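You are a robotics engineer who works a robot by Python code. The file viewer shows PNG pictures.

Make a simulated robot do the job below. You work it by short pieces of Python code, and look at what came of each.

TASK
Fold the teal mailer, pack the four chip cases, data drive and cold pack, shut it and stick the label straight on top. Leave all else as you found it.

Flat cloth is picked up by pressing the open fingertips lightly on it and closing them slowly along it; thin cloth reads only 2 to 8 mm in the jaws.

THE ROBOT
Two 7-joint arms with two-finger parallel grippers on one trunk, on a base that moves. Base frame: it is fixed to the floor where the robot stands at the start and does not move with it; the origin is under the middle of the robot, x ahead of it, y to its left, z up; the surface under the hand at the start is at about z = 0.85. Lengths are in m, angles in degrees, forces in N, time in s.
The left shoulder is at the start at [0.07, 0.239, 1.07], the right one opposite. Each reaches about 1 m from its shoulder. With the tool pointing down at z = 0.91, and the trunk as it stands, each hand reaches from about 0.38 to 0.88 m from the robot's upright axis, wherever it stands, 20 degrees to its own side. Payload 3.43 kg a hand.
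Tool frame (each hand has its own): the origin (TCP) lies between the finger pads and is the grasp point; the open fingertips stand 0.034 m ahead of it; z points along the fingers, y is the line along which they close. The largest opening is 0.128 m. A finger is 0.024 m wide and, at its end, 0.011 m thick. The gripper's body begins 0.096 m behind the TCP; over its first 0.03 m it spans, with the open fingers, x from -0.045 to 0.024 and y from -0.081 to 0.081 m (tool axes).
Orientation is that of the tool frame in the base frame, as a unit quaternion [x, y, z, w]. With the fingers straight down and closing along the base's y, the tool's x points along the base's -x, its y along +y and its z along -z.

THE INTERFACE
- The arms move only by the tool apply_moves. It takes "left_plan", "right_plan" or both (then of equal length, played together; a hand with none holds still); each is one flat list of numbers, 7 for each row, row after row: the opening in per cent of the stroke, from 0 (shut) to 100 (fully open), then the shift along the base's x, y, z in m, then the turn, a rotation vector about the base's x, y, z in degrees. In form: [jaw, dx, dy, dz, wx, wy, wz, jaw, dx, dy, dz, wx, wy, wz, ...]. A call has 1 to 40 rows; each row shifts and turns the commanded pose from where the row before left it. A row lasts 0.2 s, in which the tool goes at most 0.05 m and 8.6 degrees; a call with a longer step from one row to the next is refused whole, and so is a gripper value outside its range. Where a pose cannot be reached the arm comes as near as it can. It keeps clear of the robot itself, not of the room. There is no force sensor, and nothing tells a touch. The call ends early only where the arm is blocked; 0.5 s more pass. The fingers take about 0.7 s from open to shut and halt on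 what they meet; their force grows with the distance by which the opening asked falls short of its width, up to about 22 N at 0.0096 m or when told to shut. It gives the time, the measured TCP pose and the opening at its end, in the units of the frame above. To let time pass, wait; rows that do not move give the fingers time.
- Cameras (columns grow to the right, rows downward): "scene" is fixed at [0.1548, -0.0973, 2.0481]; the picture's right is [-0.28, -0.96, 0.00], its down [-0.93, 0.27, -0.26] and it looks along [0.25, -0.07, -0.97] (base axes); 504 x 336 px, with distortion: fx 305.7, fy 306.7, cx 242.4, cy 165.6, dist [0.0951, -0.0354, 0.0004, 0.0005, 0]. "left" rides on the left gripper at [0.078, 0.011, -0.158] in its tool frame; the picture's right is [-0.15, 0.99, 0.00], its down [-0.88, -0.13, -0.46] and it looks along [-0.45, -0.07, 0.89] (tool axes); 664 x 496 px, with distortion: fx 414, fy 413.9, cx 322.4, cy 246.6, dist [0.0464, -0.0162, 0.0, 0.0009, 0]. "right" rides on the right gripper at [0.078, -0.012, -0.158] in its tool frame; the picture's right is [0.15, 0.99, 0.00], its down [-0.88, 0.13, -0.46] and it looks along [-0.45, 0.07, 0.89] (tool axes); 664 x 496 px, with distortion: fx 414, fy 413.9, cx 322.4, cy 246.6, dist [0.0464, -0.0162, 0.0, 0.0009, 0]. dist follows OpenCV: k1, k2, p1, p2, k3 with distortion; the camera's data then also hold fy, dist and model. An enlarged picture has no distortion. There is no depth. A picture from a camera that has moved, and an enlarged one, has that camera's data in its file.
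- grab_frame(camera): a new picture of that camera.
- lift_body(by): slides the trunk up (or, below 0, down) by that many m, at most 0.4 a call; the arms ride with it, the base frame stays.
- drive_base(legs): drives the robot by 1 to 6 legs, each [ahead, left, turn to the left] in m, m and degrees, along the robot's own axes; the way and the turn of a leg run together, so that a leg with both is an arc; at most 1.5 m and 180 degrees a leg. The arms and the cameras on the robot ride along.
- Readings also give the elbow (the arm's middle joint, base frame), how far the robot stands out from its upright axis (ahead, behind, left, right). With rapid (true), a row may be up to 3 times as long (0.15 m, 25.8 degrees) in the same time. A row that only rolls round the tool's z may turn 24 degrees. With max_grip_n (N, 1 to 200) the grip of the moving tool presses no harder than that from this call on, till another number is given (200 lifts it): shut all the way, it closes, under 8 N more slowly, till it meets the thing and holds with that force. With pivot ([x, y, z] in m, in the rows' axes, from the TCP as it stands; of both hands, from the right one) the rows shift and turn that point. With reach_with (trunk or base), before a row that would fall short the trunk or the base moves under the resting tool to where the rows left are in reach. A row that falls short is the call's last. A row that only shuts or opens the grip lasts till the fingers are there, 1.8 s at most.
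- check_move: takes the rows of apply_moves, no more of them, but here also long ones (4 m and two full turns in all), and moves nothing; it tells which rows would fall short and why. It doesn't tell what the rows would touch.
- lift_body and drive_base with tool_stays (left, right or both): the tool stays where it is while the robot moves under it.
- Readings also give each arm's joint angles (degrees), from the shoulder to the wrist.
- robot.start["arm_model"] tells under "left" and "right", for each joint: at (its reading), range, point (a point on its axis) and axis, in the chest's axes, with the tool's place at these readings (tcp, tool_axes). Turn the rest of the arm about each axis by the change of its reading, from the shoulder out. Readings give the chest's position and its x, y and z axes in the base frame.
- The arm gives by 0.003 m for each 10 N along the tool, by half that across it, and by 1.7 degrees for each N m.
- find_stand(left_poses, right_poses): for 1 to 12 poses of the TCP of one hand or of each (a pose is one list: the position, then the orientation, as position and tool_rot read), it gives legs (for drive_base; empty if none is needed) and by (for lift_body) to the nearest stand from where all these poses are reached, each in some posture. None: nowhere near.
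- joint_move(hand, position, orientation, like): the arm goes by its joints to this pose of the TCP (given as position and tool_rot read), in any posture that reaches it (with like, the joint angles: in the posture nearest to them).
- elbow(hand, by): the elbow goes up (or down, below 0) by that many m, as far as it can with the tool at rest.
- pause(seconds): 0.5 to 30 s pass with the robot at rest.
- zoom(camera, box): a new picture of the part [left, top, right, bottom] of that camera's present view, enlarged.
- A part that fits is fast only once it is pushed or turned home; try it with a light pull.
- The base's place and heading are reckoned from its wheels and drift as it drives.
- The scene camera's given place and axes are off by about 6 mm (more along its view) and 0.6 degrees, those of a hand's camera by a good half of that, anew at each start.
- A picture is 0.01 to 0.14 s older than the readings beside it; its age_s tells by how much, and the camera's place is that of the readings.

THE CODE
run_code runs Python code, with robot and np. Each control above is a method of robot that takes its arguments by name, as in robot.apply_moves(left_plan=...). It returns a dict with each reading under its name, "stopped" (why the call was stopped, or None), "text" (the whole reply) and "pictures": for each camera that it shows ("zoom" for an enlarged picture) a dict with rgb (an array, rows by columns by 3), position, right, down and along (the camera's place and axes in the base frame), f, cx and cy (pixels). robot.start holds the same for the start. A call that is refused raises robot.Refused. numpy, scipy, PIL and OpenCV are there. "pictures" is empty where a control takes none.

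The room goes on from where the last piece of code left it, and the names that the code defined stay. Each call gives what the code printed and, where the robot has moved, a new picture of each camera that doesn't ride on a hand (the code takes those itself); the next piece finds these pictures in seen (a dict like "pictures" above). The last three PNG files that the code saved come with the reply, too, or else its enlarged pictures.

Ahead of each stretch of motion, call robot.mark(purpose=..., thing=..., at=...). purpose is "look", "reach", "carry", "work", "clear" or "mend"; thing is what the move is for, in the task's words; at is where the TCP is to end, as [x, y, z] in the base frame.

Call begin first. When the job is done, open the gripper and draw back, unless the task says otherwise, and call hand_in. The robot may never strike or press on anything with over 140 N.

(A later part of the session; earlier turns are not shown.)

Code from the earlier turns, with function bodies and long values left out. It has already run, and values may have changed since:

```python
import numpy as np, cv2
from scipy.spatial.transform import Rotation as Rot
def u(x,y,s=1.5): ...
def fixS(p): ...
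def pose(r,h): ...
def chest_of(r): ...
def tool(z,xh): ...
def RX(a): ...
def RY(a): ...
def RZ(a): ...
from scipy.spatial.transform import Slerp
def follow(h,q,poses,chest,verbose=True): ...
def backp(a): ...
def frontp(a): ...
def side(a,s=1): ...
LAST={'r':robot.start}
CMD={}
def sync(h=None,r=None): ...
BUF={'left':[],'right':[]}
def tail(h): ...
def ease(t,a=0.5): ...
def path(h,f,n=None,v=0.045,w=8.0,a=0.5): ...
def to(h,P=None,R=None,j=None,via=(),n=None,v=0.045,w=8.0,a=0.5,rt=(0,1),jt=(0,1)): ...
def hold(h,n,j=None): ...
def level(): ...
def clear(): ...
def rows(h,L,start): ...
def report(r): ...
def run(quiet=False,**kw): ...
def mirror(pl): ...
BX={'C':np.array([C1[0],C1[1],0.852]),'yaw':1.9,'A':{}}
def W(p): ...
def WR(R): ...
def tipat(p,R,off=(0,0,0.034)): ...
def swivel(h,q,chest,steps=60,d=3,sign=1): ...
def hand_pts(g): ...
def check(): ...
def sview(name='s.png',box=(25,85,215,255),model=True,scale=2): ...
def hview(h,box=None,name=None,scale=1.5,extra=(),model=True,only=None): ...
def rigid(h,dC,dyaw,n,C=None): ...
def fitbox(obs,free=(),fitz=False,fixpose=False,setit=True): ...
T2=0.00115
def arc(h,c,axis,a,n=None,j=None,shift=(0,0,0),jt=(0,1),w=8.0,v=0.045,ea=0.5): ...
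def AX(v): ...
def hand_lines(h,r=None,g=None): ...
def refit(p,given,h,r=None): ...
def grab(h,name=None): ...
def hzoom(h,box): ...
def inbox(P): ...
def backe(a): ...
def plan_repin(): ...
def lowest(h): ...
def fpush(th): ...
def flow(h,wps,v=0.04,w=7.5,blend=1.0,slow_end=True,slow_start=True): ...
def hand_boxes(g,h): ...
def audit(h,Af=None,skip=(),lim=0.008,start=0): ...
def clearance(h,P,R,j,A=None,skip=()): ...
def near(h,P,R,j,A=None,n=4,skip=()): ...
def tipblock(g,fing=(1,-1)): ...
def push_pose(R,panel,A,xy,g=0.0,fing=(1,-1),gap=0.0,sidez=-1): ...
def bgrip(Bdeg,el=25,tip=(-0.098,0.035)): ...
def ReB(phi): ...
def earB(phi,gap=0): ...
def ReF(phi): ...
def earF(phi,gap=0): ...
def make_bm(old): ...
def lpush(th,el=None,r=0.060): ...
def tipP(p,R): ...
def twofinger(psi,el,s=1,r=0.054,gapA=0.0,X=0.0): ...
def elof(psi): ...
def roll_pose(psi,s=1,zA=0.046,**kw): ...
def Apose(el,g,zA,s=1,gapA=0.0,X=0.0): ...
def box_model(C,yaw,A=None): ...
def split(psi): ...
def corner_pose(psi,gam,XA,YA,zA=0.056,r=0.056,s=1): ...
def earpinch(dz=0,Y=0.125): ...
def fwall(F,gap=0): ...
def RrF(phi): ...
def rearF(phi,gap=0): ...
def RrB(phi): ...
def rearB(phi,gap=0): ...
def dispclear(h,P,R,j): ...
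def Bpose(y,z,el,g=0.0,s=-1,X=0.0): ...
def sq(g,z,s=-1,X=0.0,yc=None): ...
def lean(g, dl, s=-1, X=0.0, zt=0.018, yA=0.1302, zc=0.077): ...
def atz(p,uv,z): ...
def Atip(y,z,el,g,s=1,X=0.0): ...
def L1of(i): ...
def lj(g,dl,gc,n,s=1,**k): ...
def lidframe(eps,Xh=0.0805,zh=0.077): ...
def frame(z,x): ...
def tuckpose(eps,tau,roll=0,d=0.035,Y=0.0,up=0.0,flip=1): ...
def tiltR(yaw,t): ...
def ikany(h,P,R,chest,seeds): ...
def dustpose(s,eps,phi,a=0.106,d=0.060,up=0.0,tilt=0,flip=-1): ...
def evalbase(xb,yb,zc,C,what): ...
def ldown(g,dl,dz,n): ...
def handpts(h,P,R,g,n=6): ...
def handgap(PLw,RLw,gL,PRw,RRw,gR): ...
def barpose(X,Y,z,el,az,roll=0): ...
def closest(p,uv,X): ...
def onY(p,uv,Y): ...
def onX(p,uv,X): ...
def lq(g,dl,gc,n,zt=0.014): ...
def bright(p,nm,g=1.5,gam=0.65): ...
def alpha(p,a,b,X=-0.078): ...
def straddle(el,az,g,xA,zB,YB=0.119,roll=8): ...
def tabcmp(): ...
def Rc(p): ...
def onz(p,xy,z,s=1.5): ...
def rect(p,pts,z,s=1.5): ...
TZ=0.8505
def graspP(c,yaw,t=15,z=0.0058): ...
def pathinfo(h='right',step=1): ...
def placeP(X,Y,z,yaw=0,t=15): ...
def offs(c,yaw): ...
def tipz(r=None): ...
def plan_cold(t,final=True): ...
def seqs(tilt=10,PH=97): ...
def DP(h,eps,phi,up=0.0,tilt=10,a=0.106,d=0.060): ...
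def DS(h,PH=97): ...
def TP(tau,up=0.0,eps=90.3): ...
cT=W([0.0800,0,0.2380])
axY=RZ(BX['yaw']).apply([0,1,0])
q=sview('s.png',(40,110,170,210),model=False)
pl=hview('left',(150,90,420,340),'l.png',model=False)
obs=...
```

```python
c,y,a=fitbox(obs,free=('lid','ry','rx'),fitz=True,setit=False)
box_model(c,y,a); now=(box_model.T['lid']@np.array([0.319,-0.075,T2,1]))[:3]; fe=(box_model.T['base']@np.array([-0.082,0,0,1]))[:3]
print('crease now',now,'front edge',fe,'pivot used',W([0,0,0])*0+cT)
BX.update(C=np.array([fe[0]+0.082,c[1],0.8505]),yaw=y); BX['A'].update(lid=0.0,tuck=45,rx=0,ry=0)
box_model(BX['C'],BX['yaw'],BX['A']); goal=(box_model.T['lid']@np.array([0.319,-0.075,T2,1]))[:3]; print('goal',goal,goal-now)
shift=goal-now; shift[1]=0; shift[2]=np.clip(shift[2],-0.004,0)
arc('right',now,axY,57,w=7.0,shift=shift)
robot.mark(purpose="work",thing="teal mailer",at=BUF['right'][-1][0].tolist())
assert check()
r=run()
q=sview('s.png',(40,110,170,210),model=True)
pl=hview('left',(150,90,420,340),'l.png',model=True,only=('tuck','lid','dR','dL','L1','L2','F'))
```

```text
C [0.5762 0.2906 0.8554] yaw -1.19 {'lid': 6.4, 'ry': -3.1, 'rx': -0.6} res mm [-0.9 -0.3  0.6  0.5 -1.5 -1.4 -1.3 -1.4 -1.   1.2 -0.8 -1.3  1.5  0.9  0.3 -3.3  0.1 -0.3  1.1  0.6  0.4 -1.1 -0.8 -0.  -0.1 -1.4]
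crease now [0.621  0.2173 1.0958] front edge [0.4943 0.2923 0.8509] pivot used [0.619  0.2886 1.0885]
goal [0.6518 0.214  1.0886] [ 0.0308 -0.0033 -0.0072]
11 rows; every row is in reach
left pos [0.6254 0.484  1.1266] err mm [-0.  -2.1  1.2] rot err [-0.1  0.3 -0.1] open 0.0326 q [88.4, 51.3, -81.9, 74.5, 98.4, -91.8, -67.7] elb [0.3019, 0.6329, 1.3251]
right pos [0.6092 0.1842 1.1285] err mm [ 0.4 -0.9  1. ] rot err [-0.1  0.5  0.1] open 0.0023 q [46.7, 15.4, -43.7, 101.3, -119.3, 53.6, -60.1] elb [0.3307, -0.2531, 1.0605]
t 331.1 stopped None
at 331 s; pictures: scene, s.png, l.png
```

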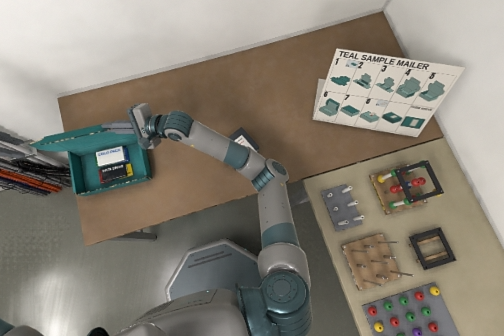

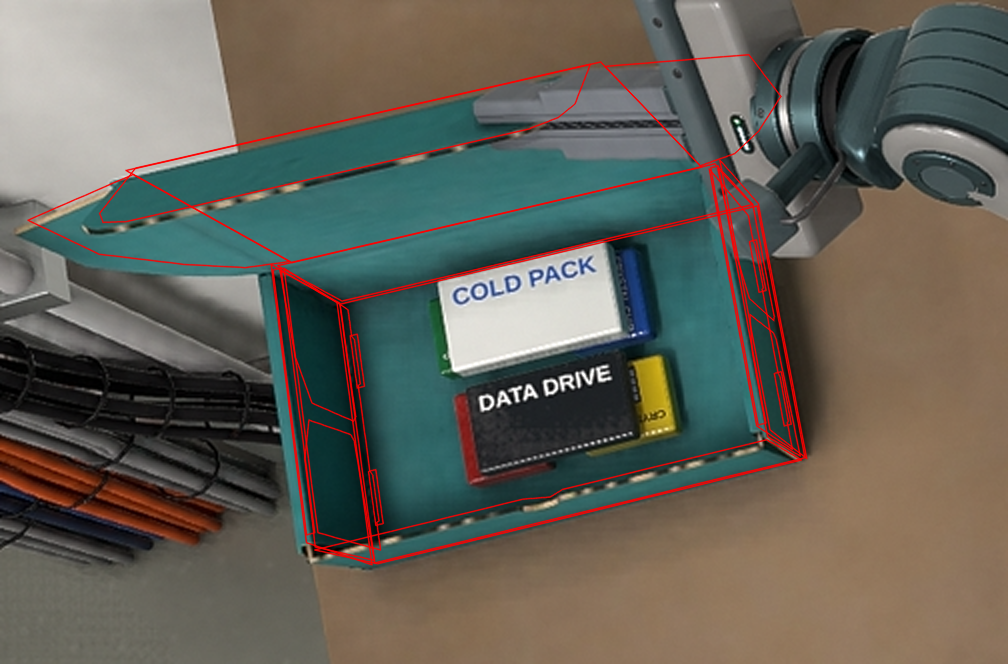

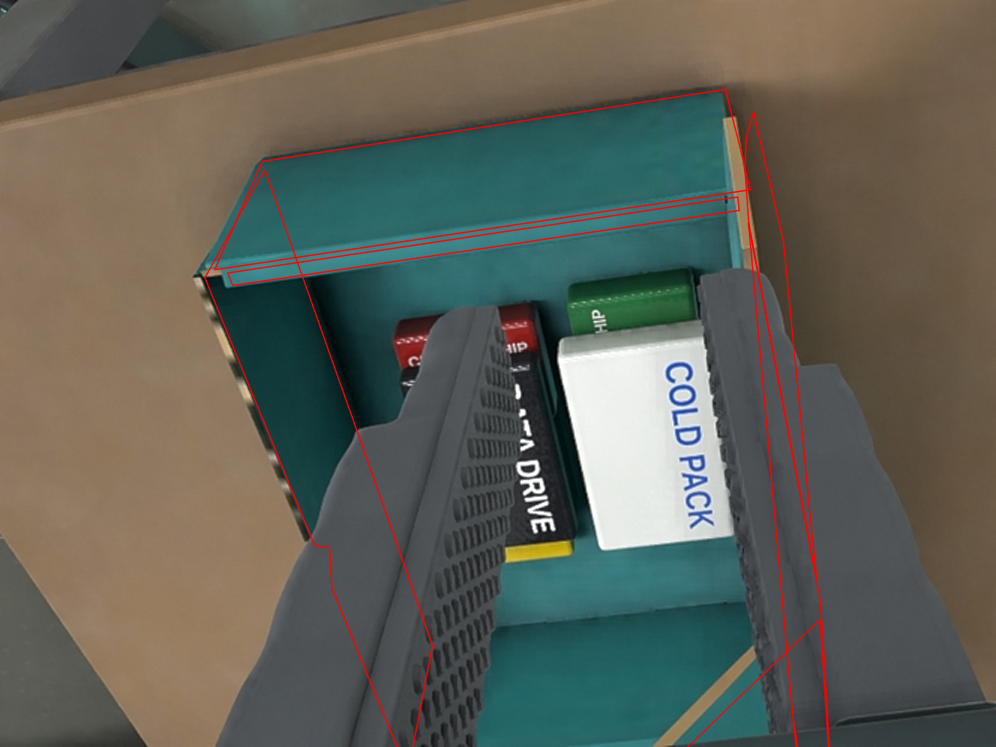

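```python
P0,R0_,_=CMD['right']
robot.mark(purpose="clear",thing="teal mailer",at=(P0-R0_.apply([0,0,0.075])).tolist())
hold('right',1,24); r=run()
assert r['right_opening']>0.025
Pr,Rr_=DP('right',89,0,up=0.06,tilt=12); Pl,Rl=DP('left',89,0,up=0.06,tilt=12)
robot.mark(purpose="reach",thing="teal mailer",at=Pr.tolist())
P1=P0-R0_.apply([0,0,0.07]); sl=Slerp([0,1],Rot.concatenate([R0_,Rr_]))
flow('right',[(P1,R0_,24,2),(tipat(W([0.06,-0.178,0.285]),sl(0.6)),sl(0.6),25),(Pr,Rr_,25)],blend=1.5)
to('left',Pl,Rl,25,n=len(BUF['right'])); level()
A_=dict(lid=1.0)
print([near('right',*b,A_,n=1)[0] for b in BUF['right']]); print([near('left',*b,A_,n=1)[0][0] for b in BUF['left']])
check()
```

```text
left pos [0.6253 0.4838 1.1265] err mm [-0.1 -2.3  1.1] rot err [-0.1  0.3 -0.1] open 0.0326 q [88.4, 51.2, -81.9, 74.5, 98.4, -91.8, -67.8] elb [0.3019, 0.6329, 1.3251]
right pos [0.6088 0.1842 1.1281] err mm [ 0.  -0.9  0.6] rot err [-0.4  0.1 -0.5] open 0.0302 q [46.5, 15.4, -43.8, 101.7, -120.5, 53.5, -59.5] elb [0.3284, -0.2517, 1.0614]
t 332.4 stopped None
[(13.2, ('tuck', 'finger-1')), (13.3, ('tuck', 'finger-1')), (27.0, ('tuck', 'finger-1')), (33.2, ('tuck', 'finger-1')), (36.2, ('tuck', 'finger-1')), (40.1, ('tuck', 'finger-1')), (45.5, ('tuck', 'finger-1')), (52.1, ('tuck', 'finger-1')), (56.5, ('tuck', 'finger-1')), (55.5, ('dR', 'finger-1')), (46.7, ('dR', 'finger-1')), (37.1, ('dR', 'finger-1')), (33.4, ('dR', 'finger-1'))]
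[30.7, 30.6, 30.6, 30.7, 30.7, 30.8, 31.0, 31.5, 32.3, 33.3, 34.3, 34.0, 33.4]
13 rows; every row is in reach
at 332 s; pictures: scene
```

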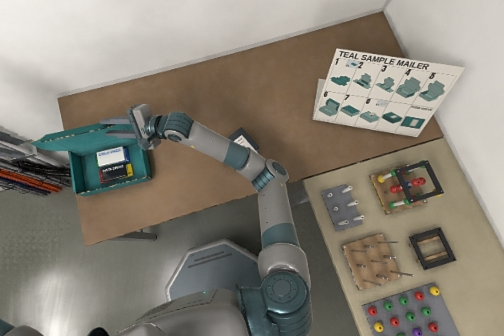

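```python
r=run()
q=sview('s.png',(20,100,180,215),model=True)
pl=hview('left',None,'l.png',model=True,only=('tuck','lid','dR','dL','L1','L2','F','R2'))
pr=hview('right',None,'r.png',model=True,only=('tuck','lid','dR','dL','R1','R2','F','L2'))
```

```text
left pos [0.6599 0.4847 1.1251] err mm [ 1.3 -1.8 -0.3] rot err [-0.   0.3 -0.4] open 0.0326 q [88.4, 47.0, -81.4, 66.2, 97.1, -91.9, -72.0] elb [0.3268, 0.609, 1.3284]
right pos [0.6532 0.0905 1.1265] err mm [ 2.8 -1.   1.1] rot err [-0.3  0.2 -0.3] open 0.0314 q [75.9, 7.9, -56.9, 70.3, -109.5, 102.7, -33.8] elb [0.4303, -0.194, 1.2442]
t 335.6 stopped None
at 336 s; pictures: scene, s.png, l.png, r.png
```

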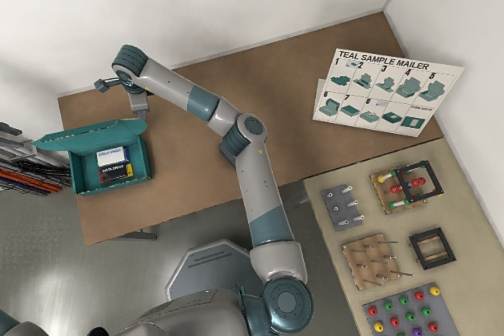

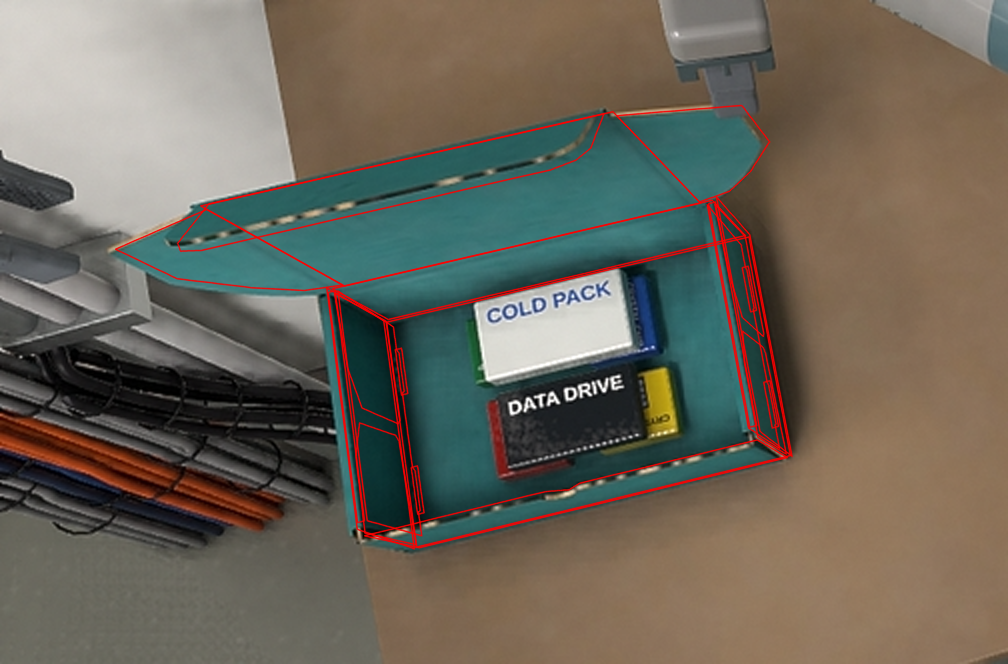

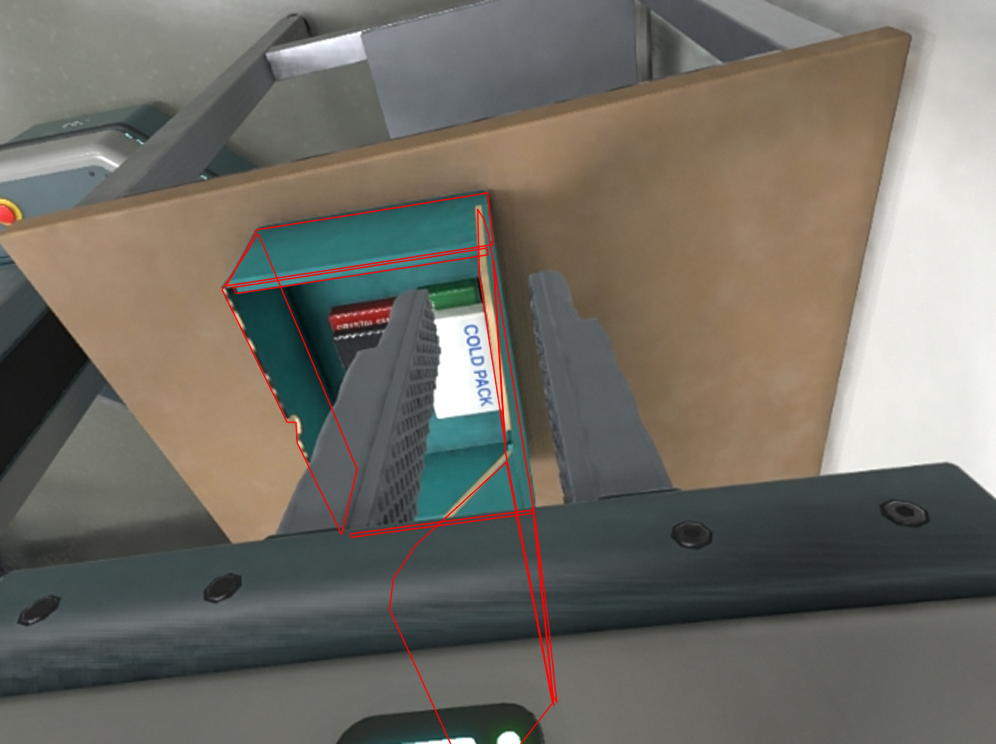

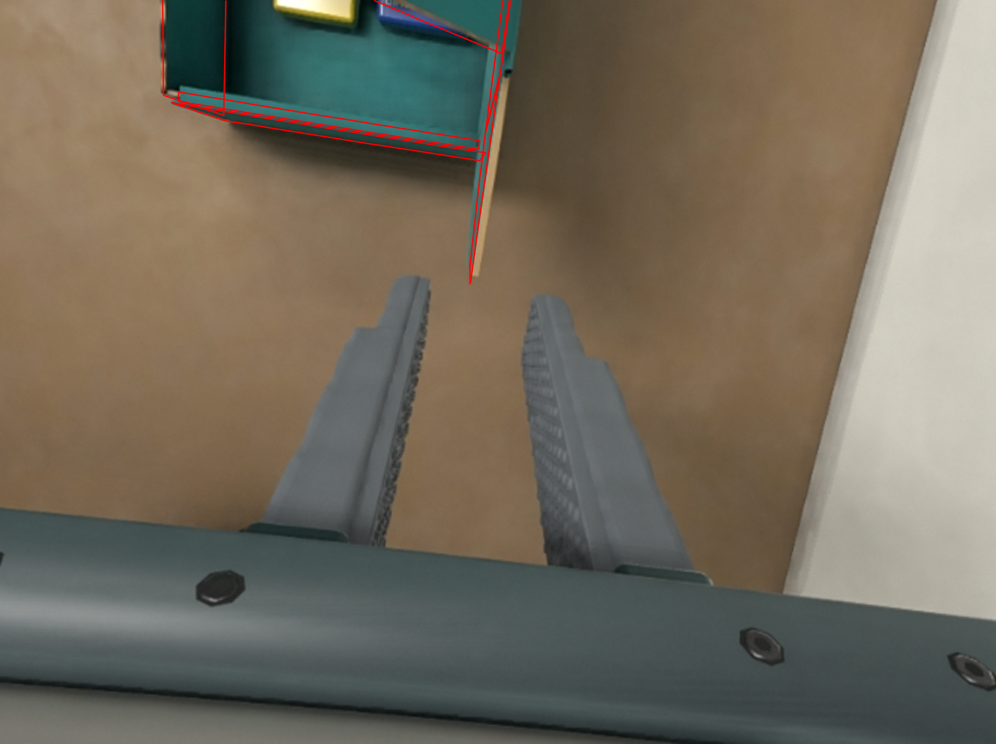

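```python
pl=hview('left',(130,100,430,350),'l.png',model=False)
pr=hview('right',(90,0,390,225),'r.png',model=False)
q=sview('s.png',(25,110,165,205),model=False)
```

```text
at 336 s; pictures: l.png, r.png, s.png
```

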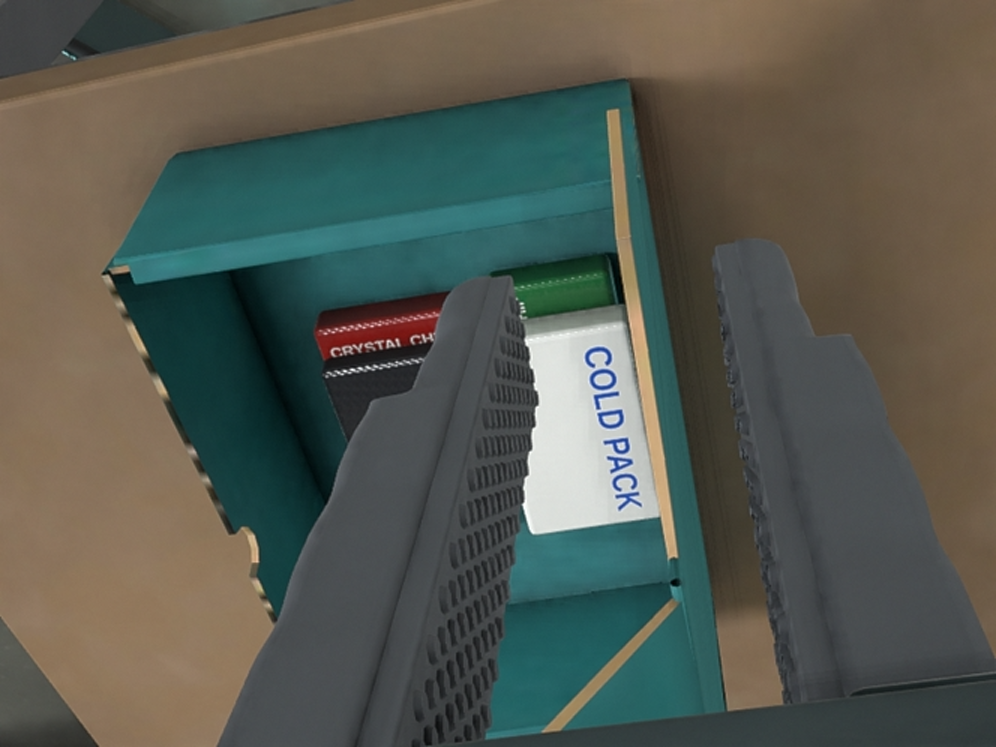

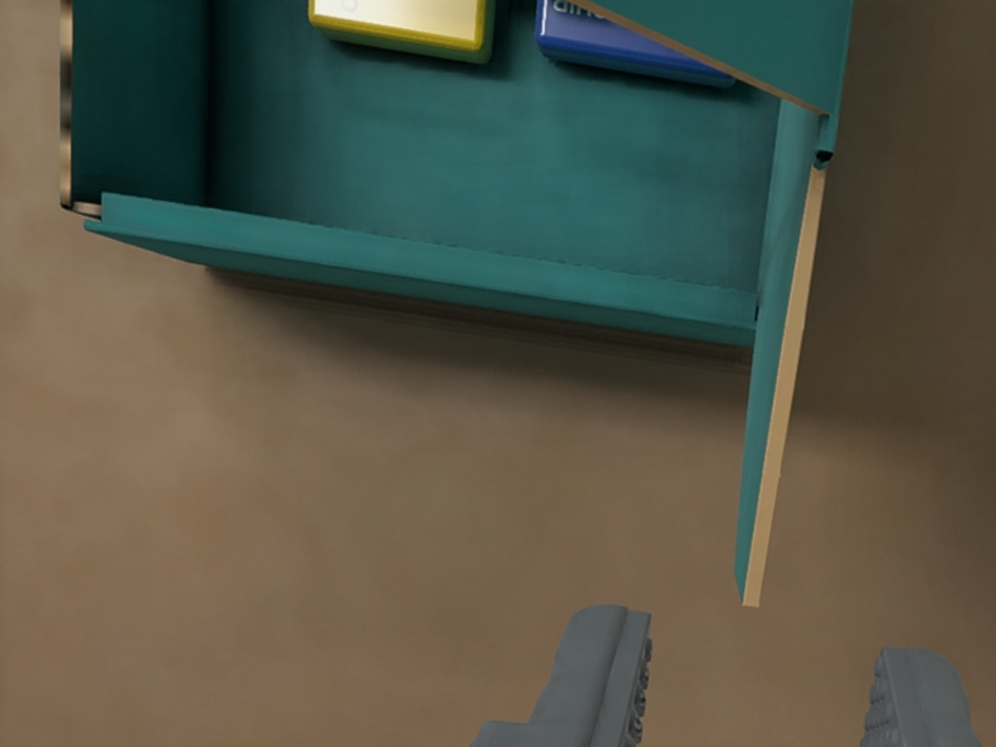

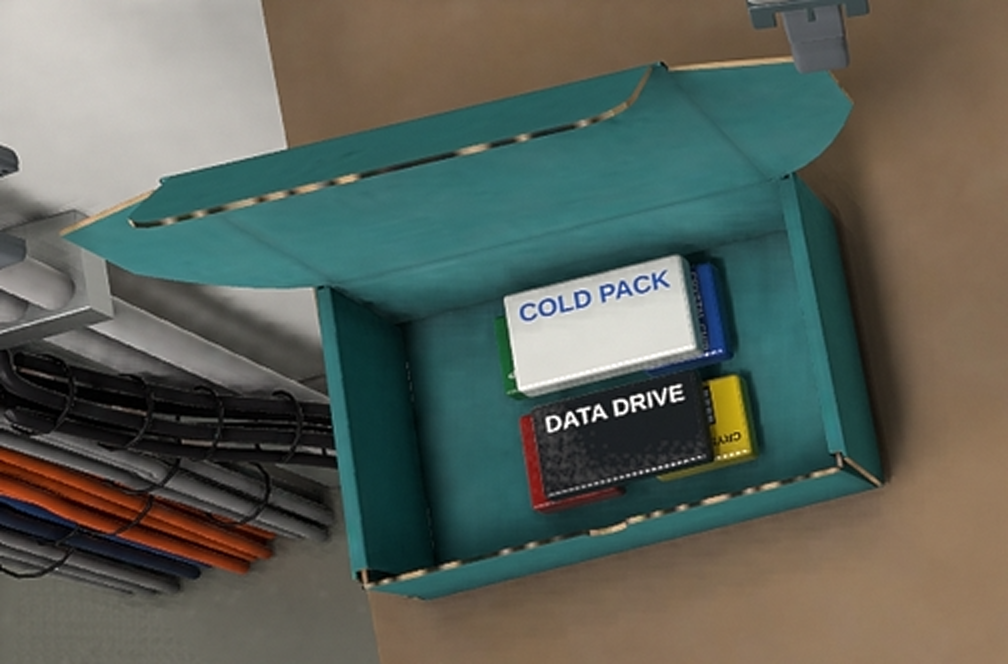

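```python
oL=[(pl,u(175,153),'L1',(-0.083,0.128)),(pl,u(629,79),'L1',(0.083,0.128)),(pl,u(614,111),'dL',(0.229,0.1845,0.0015)),(pl,u(624,237),'dL',(0.289,0.1845,0.0015)),(pl,u(672,557),'dL',(0.313,0.1195,0.0015)),(pl,u(675,582),'lid',(0.319,0.1165,0.0015)),(pl,u(107,274),'F',(-0.157,0.126,0.0015))]
oR=[(pr,u(751,605),'dR',(0.289,-0.1845,0.0015)),(pr,u(818,168),'dR',(0.313,-0.1195,0.0015)),(pr,u(825,156),'lid',(0.319,-0.1165,0.0015)),(pr,u(66,205),'F',(-0.157,-0.126,0.0015)),(pr,u(208,265),'R1',(-0.083,-0.128))]
fitbox(oL,free=('lid',),setit=False); fitbox(oR,free=('lid',),setit=False); fitbox(oL+oR,free=('lid',),setit=False)
def bz(p,xy,z,s=1.5): return np.round(inbox(onz(p,xy,TZ+z,s)),4)
print('L tip low',bz(pl,(614,111),0.1485),'tip high',bz(pl,(624,237),0.2085),'root',bz(pl,(672,557),0.2325),'crease end',bz(pl,(675,582),0.2385))
print('L wall inner top',bz(pl,(135,282),0.078),bz(pl,(609,213),0.078),'outer top',bz(pl,(113,261),0.0775),bz(pl,(609,180),0.0775))
print('R tip high',bz(pr,(751,605),0.2085),'root',bz(pr,(818,168),0.2325),'crease end',bz(pr,(825,156),0.2385))
print('R wall inner top',bz(pr,(103,193),0.078),bz(pr,(755,294),0.078),'outer top',bz(pr,(85,226),0.0775),bz(pr,(755,330),0.0775))
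print('F top',bz(pl,(107,274),0.0765),bz(pr,(66,205),0.0765),bz(pr,(66,5),0.0765))
for h in('left','right'):
    P,R=pose(LAST['r'],h); print(h,np.round(inbox(P+R.apply([0,0,0.034])),4))
```

```text
C [0.5783 0.2926 0.8505] yaw -0.79 {'lid': -1.2} res mm [-1.   0.3  0.9 -1.2 -0.8 -1.5 -0.6 -0.2  0.6  1.6  0.8  2.8  0.4 -0.6]
C [0.5774 0.2916 0.8505] yaw -1.14 {'lid': -0.9} res mm [-0.1  2.1  0.1  0.7  0.1 -2.4  2.8  1.  -2.9 -1.2]
C [0.5775 0.2921 0.8505] yaw -1.12 {'lid': -1.0} res mm [-1.1  0.3  1.  -0.2 -0.5 -0.6 -0.5  0.7  0.2  2.4  0.4  3.5  0.3 -0.6  0.2  1.6  0.5  0.1  0.4 -2.9  2.9  0.4 -2.8 -1.7]
L tip low [0.0811 0.1857 0.1485] tip high [0.0811 0.187  0.2085] root [0.0807 0.1248 0.2325] crease end [0.0807 0.1236 0.2385]
L wall inner top [-0.0775  0.1237  0.078 ] [0.072 0.122 0.078] outer top [-0.0814  0.1318  0.0775] [0.0737 0.1326 0.0775]
R tip high [ 0.0805 -0.1813  0.2085] root [ 0.0804 -0.1179  0.2325] crease end [ 0.0807 -0.1174  0.2385]
R wall inner top [-0.078  -0.1208  0.078 ] [ 0.0776 -0.1209  0.078 ] outer top [-0.0823 -0.1287  0.0775] [ 0.0787 -0.1292  0.0775]
F top [-0.0856  0.1272  0.0765] [-0.0871 -0.1246  0.0765] [-0.0874 -0.0818  0.0765]
left [0.0798 0.1887 0.2413]
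right [ 0.0815 -0.1916  0.2427]
at 336 s; pictures: none, as the robot has not moved
```

```python
BX.update(C=np.array([0.5775,0.2923,0.8505]),yaw=-1.1); BX['A'].update(lid=-1.0,tuck=41)
XH,ZH,YC=0.0800,0.0770,0.119
def dust0(h,up=0.0,tilt=12):
    s=1 if h=='left' else -1; t=np.radians(tilt); f=np.array([0,s,0.]); z=np.array([0,0,-1.])*np.cos(t)-f*np.sin(t)
    R=WR(frame(z,(1 if h=='left' else -1)*f)); return W([XH,s*(YC+0.059),ZH+0.105])-R.apply([0,0,0.034+up]),R
def dustat(h,phi,eps,up=0.0,dz=0.0):
    s=1 if h=='left' else -1; P,R=dust0(h,up); c=W([XH,s*YC,0]); D=RZ(s*phi); P=c+D.apply(P-c); R=D*R
    c=W([XH,0,ZH]); D=Rot.from_rotvec(RZ(BX['yaw']).apply([0,1,0])*np.radians(eps-90)); return c+D.apply(P-c)+[0,0,dz],D*R
PH=98
for h in('left','right'):
    P,R=dustat(h,PH,38); print(h,np.round(inbox(P+R.apply([0,0,0.034])),4),np.round(R.apply([0,0,1]),2))
    to(h,*dust0(h),16,n=3)
    path(h,lambda t:dustat(h,PH*t,90)+(2.3,),w=7.5)
    path(h,lambda t:dustat(h,PH,90-52*t)+(2.3,),w=7.5)
    to(h,*dustat(h,PH,38,up=0.05),8,n=2)
check(); clear()
for eps in(90,60,38):
    A=dict(lid=90-eps-1.2,dL=PH,dR=PH)
    print(eps,handgap(*dustat('left',PH,eps),0.003,*dustat('right',PH,eps),0.003),near('left',*dustat('left',PH,eps),2.3,A,3,skip=('dL',)),near('right',*dustat('right',PH,eps),2.3,A,3,skip=('dR',)))
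```

```text
left [-0.0387  0.1108  0.0956] [ 0.9   0.01 -0.44]
right [-0.0387 -0.1108  0.0956] [ 0.9  -0.05 -0.44]
31 rows; every row is in reach
90 (0.043, 'body') [(18.7, ('tuck', 'finger-1')), (22.1, ('tuck', 'body')), (26.4, ('tuck', 'finger+1'))] [(18.7, ('tuck', 'finger-1')), (22.1, ('tuck', 'body')), (26.4, ('tuck', 'finger+1'))]
60 (0.043, 'body') [(18.7, ('tuck', 'finger-1')), (22.3, ('tuck', 'body')), (26.3, ('tuck', 'finger+1'))] [(18.7, ('tuck', 'finger-1')), (22.3, ('tuck', 'body')), (26.3, ('tuck', 'finger+1'))]
38 (0.043, 'body') [(4.4, ('L2', 'finger+1')), (5.1, ('L3', 'finger+1')), (8.9, ('L1', 'finger+1'))] [(4.4, ('R2', 'finger+1')), (5.1, ('R3', 'finger+1')), (8.9, ('R1', 'finger+1'))]
at 336 s; pictures: scene
```

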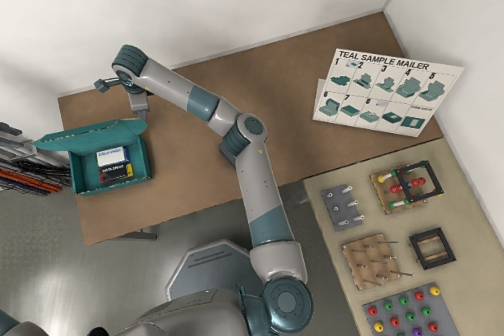

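```python
for ph in(0,25,50,75,98):
    A=dict(dL=ph,dR=ph); print(ph,near('left',*dustat('left',ph,90),2.3,A,1,skip=('dL',)),near('right',*dustat('right',ph,90),2.3,A,1,skip=('dR',)),handgap(*dustat('left',ph,90),0.003,*dustat('right',ph,90),0.003))
robot.mark(purpose="reach",thing="teal mailer",at=dust0('right')[0].tolist())
for h in('left','right'): to(h,*dust0(h),14,n=4,jt=(0.3,1))
assert check(); r=run()
pl=hview('left',None,'l.png',model=False)
pr=hview('right',None,'r.png',model=False)
```

```text
0 [(47.1, ('lid', 'finger+1'))] [(47.1, ('lid', 'finger+1'))] (0.286, 'body')
25 [(46.2, ('tuck', 'body'))] [(47.5, ('lid', 'finger+1'))] (0.244, 'body')
50 [(34.5, ('tuck', 'body'))] [(43.9, ('tuck', 'finger-1'))] (0.182, 'body')
75 [(26.2, ('tuck', 'body'))] [(30.4, ('tuck', 'finger-1'))] (0.11, 'body')
98 [(18.0, ('tuck', 'finger-1'))] [(18.0, ('tuck', 'finger-1'))] (0.043, 'body')
4 rows; every row is in reach
left pos [0.661  0.4752 1.066 ] err mm [-0.  -0.6  0.2] rot err [-0.   0.1  0. ] open 0.0184 q [84.4, 46.0, -83.7, 65.9, 96.8, -86.6, -71.8] elb [0.3292, 0.6052, 1.2997]
right pos [0.6548 0.1065 1.0655] err mm [ 0.9  0.8 -0.3] rot err [-0.6 -0.3 -0.3] open 0.0183 q [72.4, 6.3, -59.6, 66.9, -111.8, 97.8, -35.7] elb [0.421, -0.1812, 1.2128]
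t 336.9 stopped None
at 337 s; pictures: scene, l.png, r.png
```

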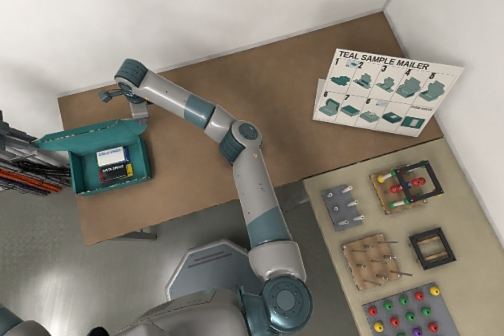

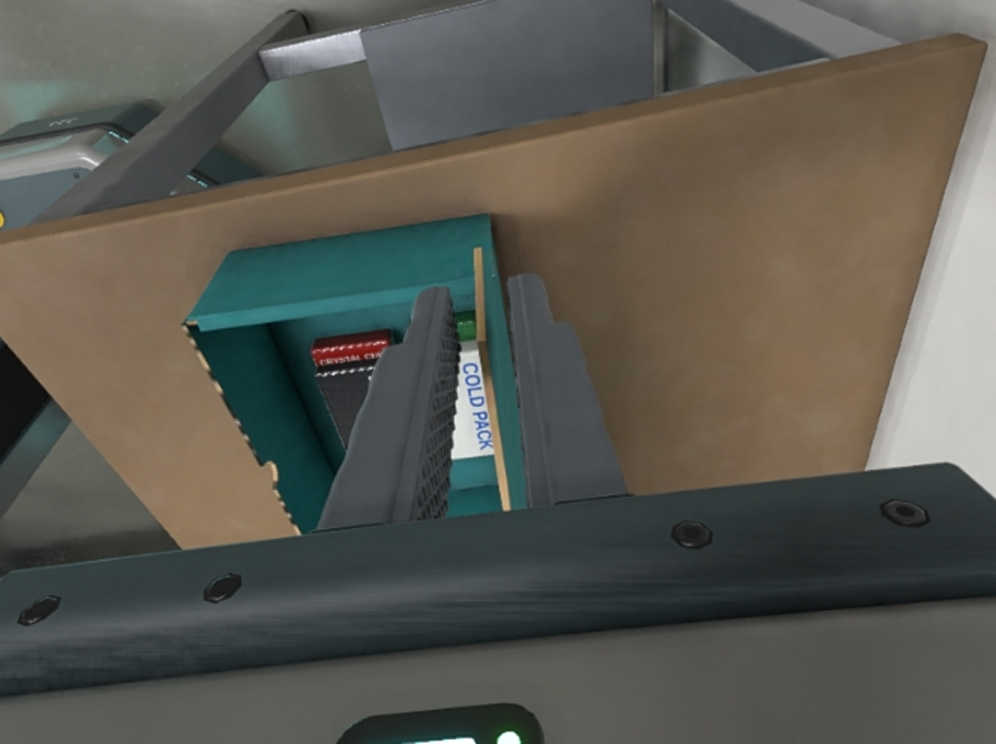

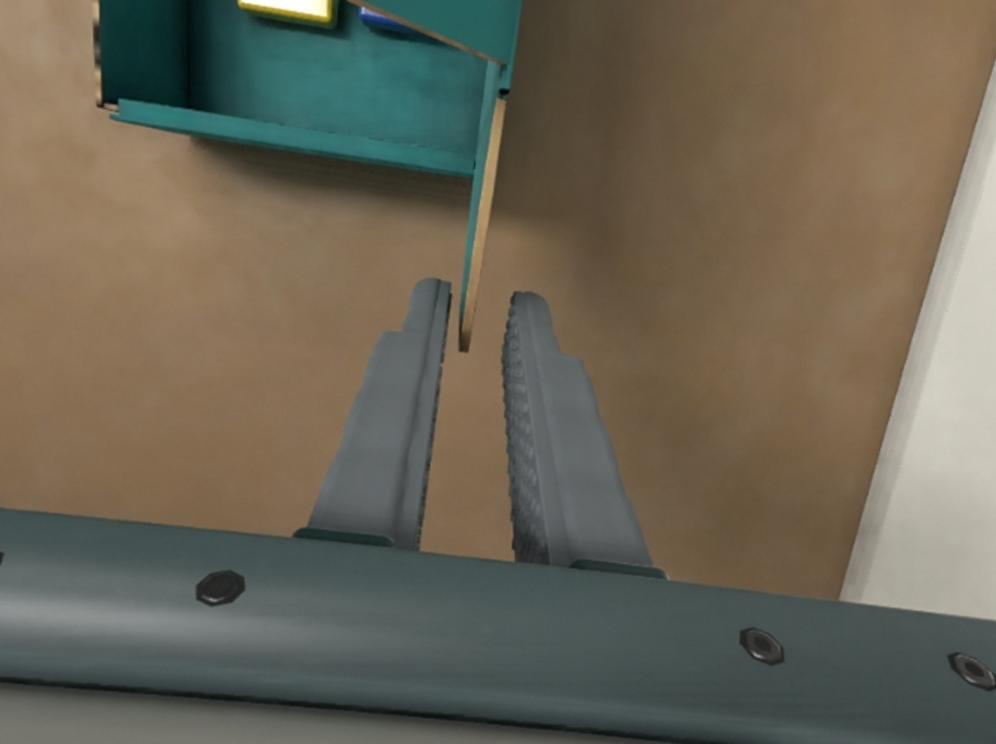

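```python
OFF={'left':np.array([0,0,0.]),'right':np.array([-0.0024,0,0.])}
def DA(h,phi,eps,up=0.0,dz=0.0):
    P,R=dustat(h,phi,eps,up,dz); return P+OFF[h],R
for h in('left','right'): BUF[h].append(DA(h,0,90)+(10,)); hold(h,1,0)
r=run(max_grip_n=12)
assert 0.0015<r['left_opening']<0.004 and 0.0015<r['right_opening']<0.004
robot.mark(purpose="work",thing="teal mailer",at=DA('right',PH,90)[0].tolist())
for h in('left','right'): path(h,lambda t:DA(h,PH*t,90-3*t)+(0,),w=7.5)
assert check(); r=run()
BX['A'].update(dL=PH,dR=PH,lid=2)
pl=hview('left',None,'l.png',model=True,only=('tuck','lid','dR','dL','L1','L2','F','R2'))
pr=hview('right',None,'r.png',model=True,only=('tuck','lid','dR','dL','R1','R2','F','L2'))
q=sview('s.png',(25,110,165,205),model=True)
```

```text
left pos [0.6611 0.4749 1.0648] err mm [ 0.1 -0.9 -1. ] rot err [-0.   0.4  0.1] open 0.0022 q [84.4, 45.9, -83.7, 65.6, 96.9, -86.8, -72.0] elb [0.3269, 0.6026, 1.2984]
right pos [0.6535 0.1052 1.0652] err mm [ 2.  -0.5 -0.6] rot err [-0.5  0.3 -0.4] open 0.0024 q [72.3, 6.4, -59.5, 67.1, -111.4, 98.1, -35.5] elb [0.421, -0.1829, 1.2143]
t 338.5 stopped None
17 rows; every row is in reach
left pos [0.5853 0.4003 1.0634] err mm [-1.7 -1.6  1.3] rot err [-0.   0.  -0.1] open 0.0022 q [83.0, 52.9, -85.5, 105.9, 72.7, -82.2, 60.4] elb [0.2911, 0.6388, 1.2976]
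right pos [0.5815 0.1828 1.0625] err mm [1.1 0.4 0.4] rot err [ 0.1  0.4 -0.1] open 0.0024 q [74.9, 0.1, -74.2, 83.5, -122.5, 101.9, 85.2] elb [0.4231, -0.1293, 1.2284]
t 343.1 stopped None
at 343 s; pictures: scene, l.png, r.png, s.png
```

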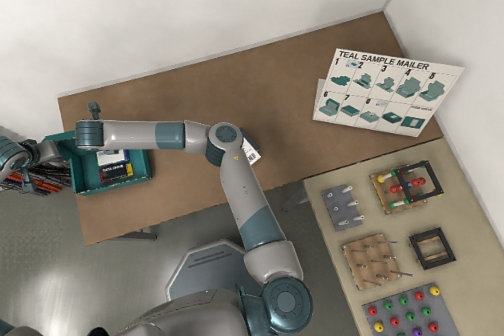

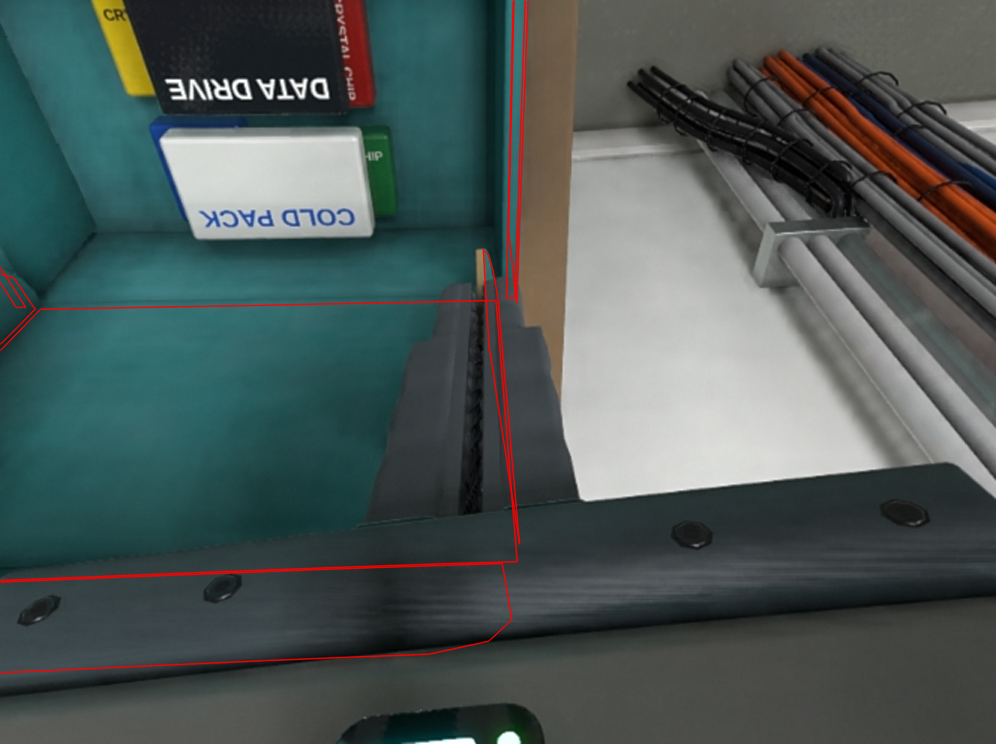

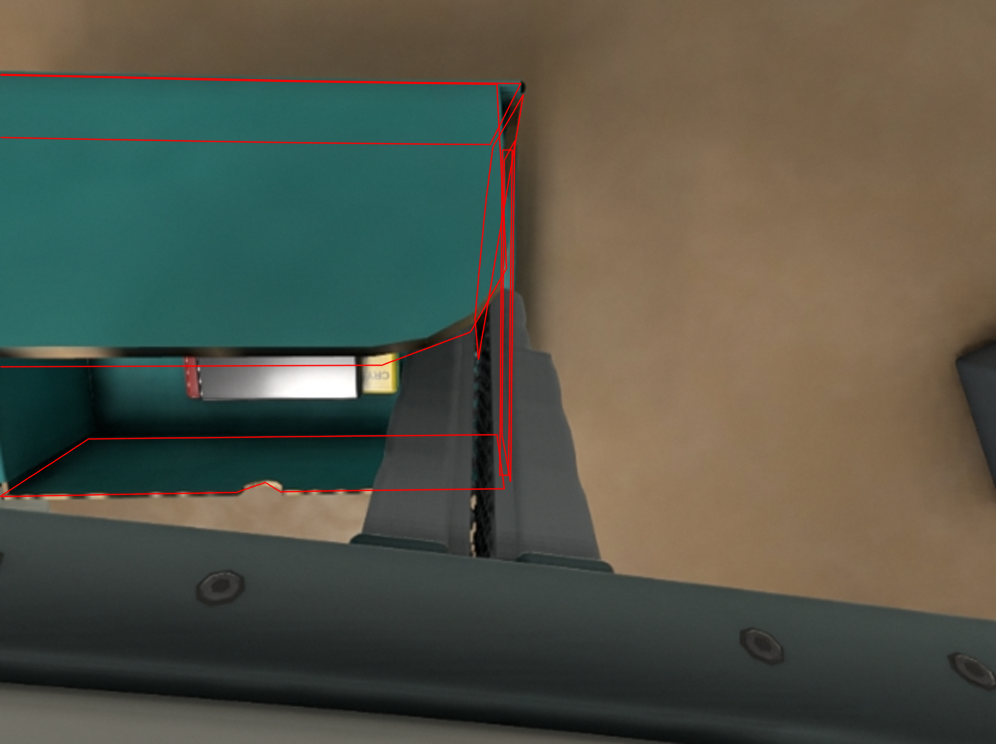

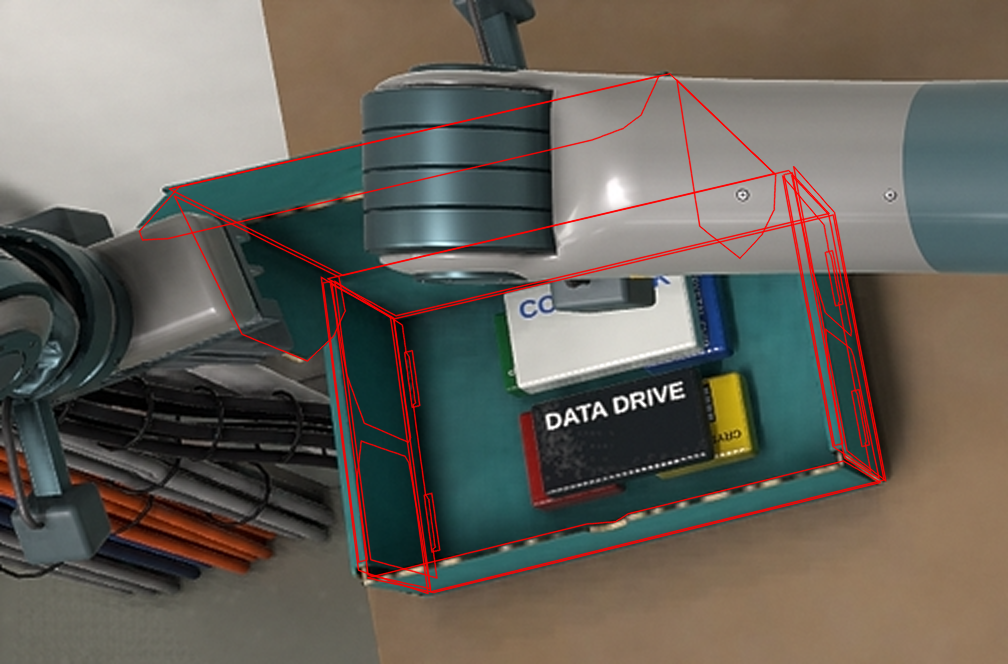

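```python
robot.mark(purpose="work",thing="teal mailer",at=DA('right',PH,38)[0].tolist())
for h in('left','right'): path(h,lambda t:DA(h,PH,87-30*t,dz=-0.0007*t)+(0,),w=6.0)
assert check(); r=run()
BX['A'].update(lid=90-57-1.2)
pl=hview('left',None,'l.png',model=False)
pr=hview('right',None,'r.png',model=True,only=('tuck','lid','dR','dL','R1','R2','F','L2'))
q=sview('s.png',(25,110,165,205),model=True)
```

```text
7 rows; every row is in reach
left pos [0.5312 0.4006 1.0083] err mm [ 1.8 -2.4  1.2] rot err [-0.1 -0.5 -0.2] open 0.0022 q [66.1, 64.1, -89.7, 130.2, 22.4, -68.6, 87.9] elb [0.2044, 0.69, 1.2419]
right pos [0.5243 0.1831 1.0087] err mm [ 1.5 -0.4  1.6] rot err [-0.  -0.3  0. ] open 0.0024 q [80.1, 0.3, -104.5, 106.5, -145.4, 97.5, 119.7] elb [0.4291, -0.1303, 1.2467]
t 344.9 stopped None
at 345 s; pictures: scene, l.png, r.png, s.png
```

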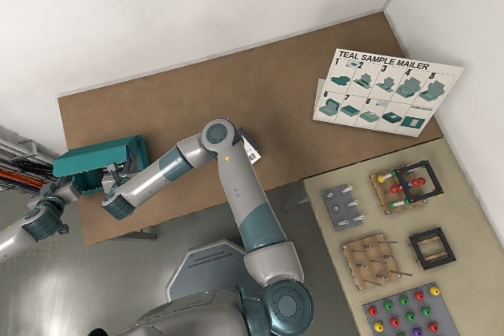

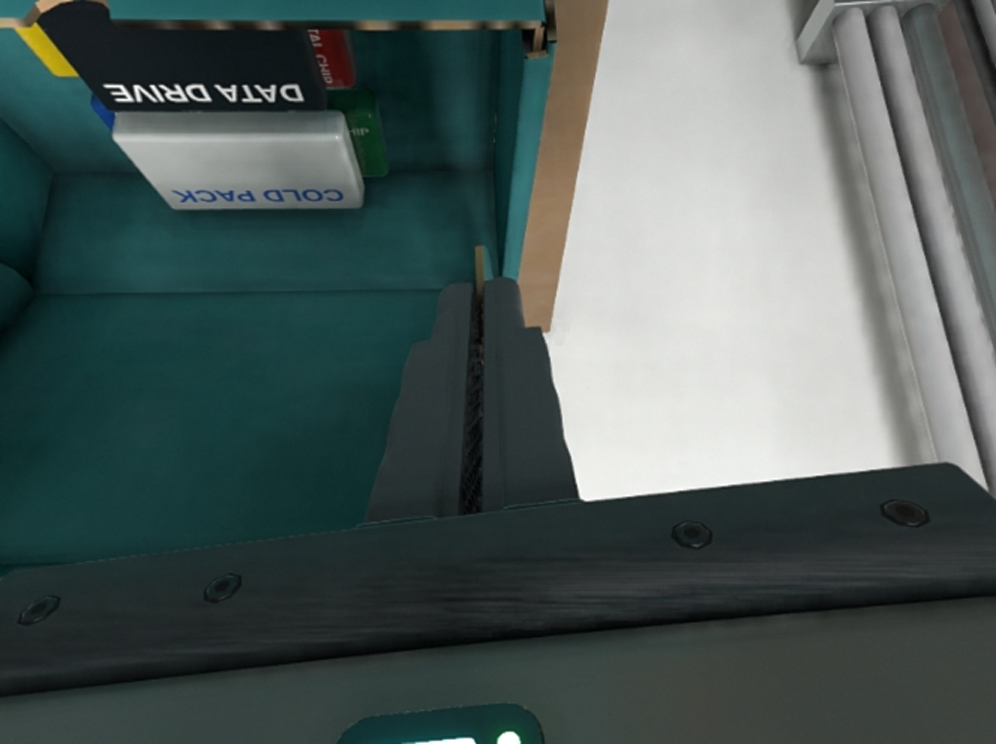

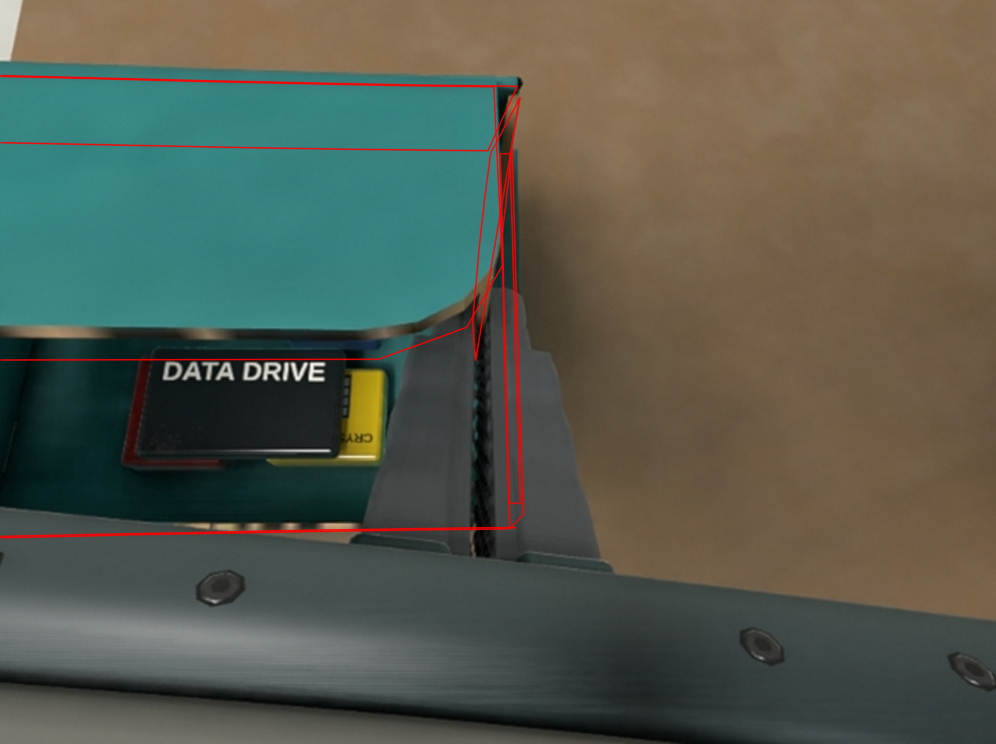

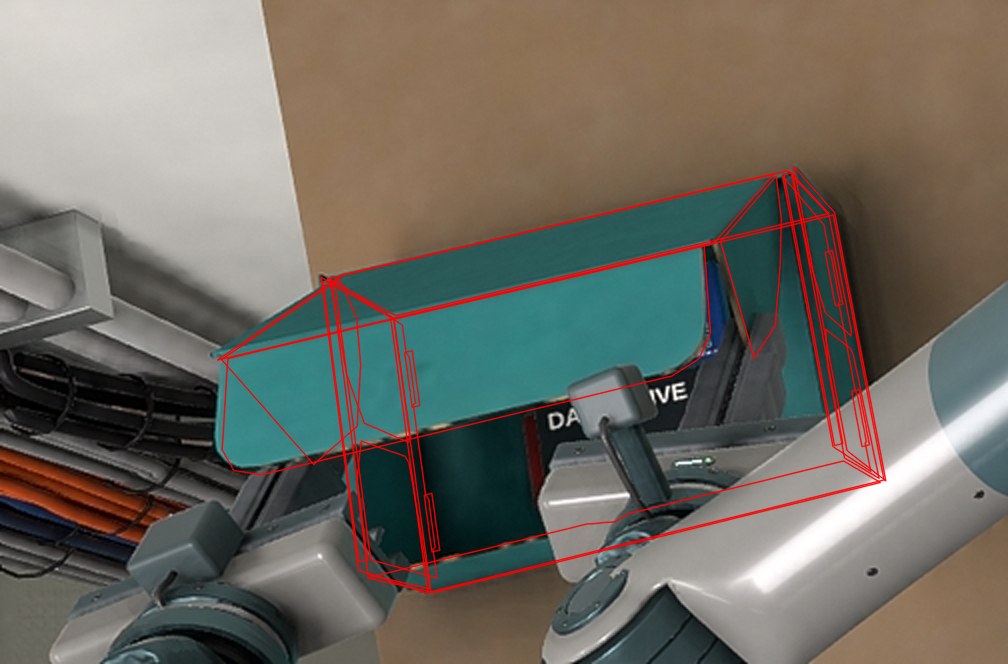

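```python
for h in('left','right'): path(h,lambda t:DA(h,PH,57-19*t,dz=-0.0007-0.0006*t)+(0,),w=5.0)
assert check(); r=run()
BX['A'].update(lid=90-38-1.2)
pl=hview('left',None,'l.png',model=False); bright(pl,'l.png',1.5,0.7)
pr=hview('right',None,'r.png',model=False)
q=sview('s.png',(55,120,165,205),model=False)
```

```text
5 rows; every row is in reach
left pos [0.5111 0.3992 0.9626] err mm [ 0.7 -4.2  2.8] rot err [-0.  -0.4 -0.2] open 0.0021 q [48.6, 63.6, -91.5, 128.8, -18.8, -67.0, 105.6] elb [0.1746, 0.6875, 1.186]
right pos [0.5042 0.1831 0.9618] err mm [ 0.4 -0.7  2. ] rot err [-0.2 -0.2 -0.2] open 0.0022 q [80.8, -9.5, -126.3, 105.0, -158.8, 103.7, 141.0] elb [0.4177, -0.0638, 1.2498]
t 347.0 stopped None
at 347 s; pictures: scene, l.png, r.png, s.png
```

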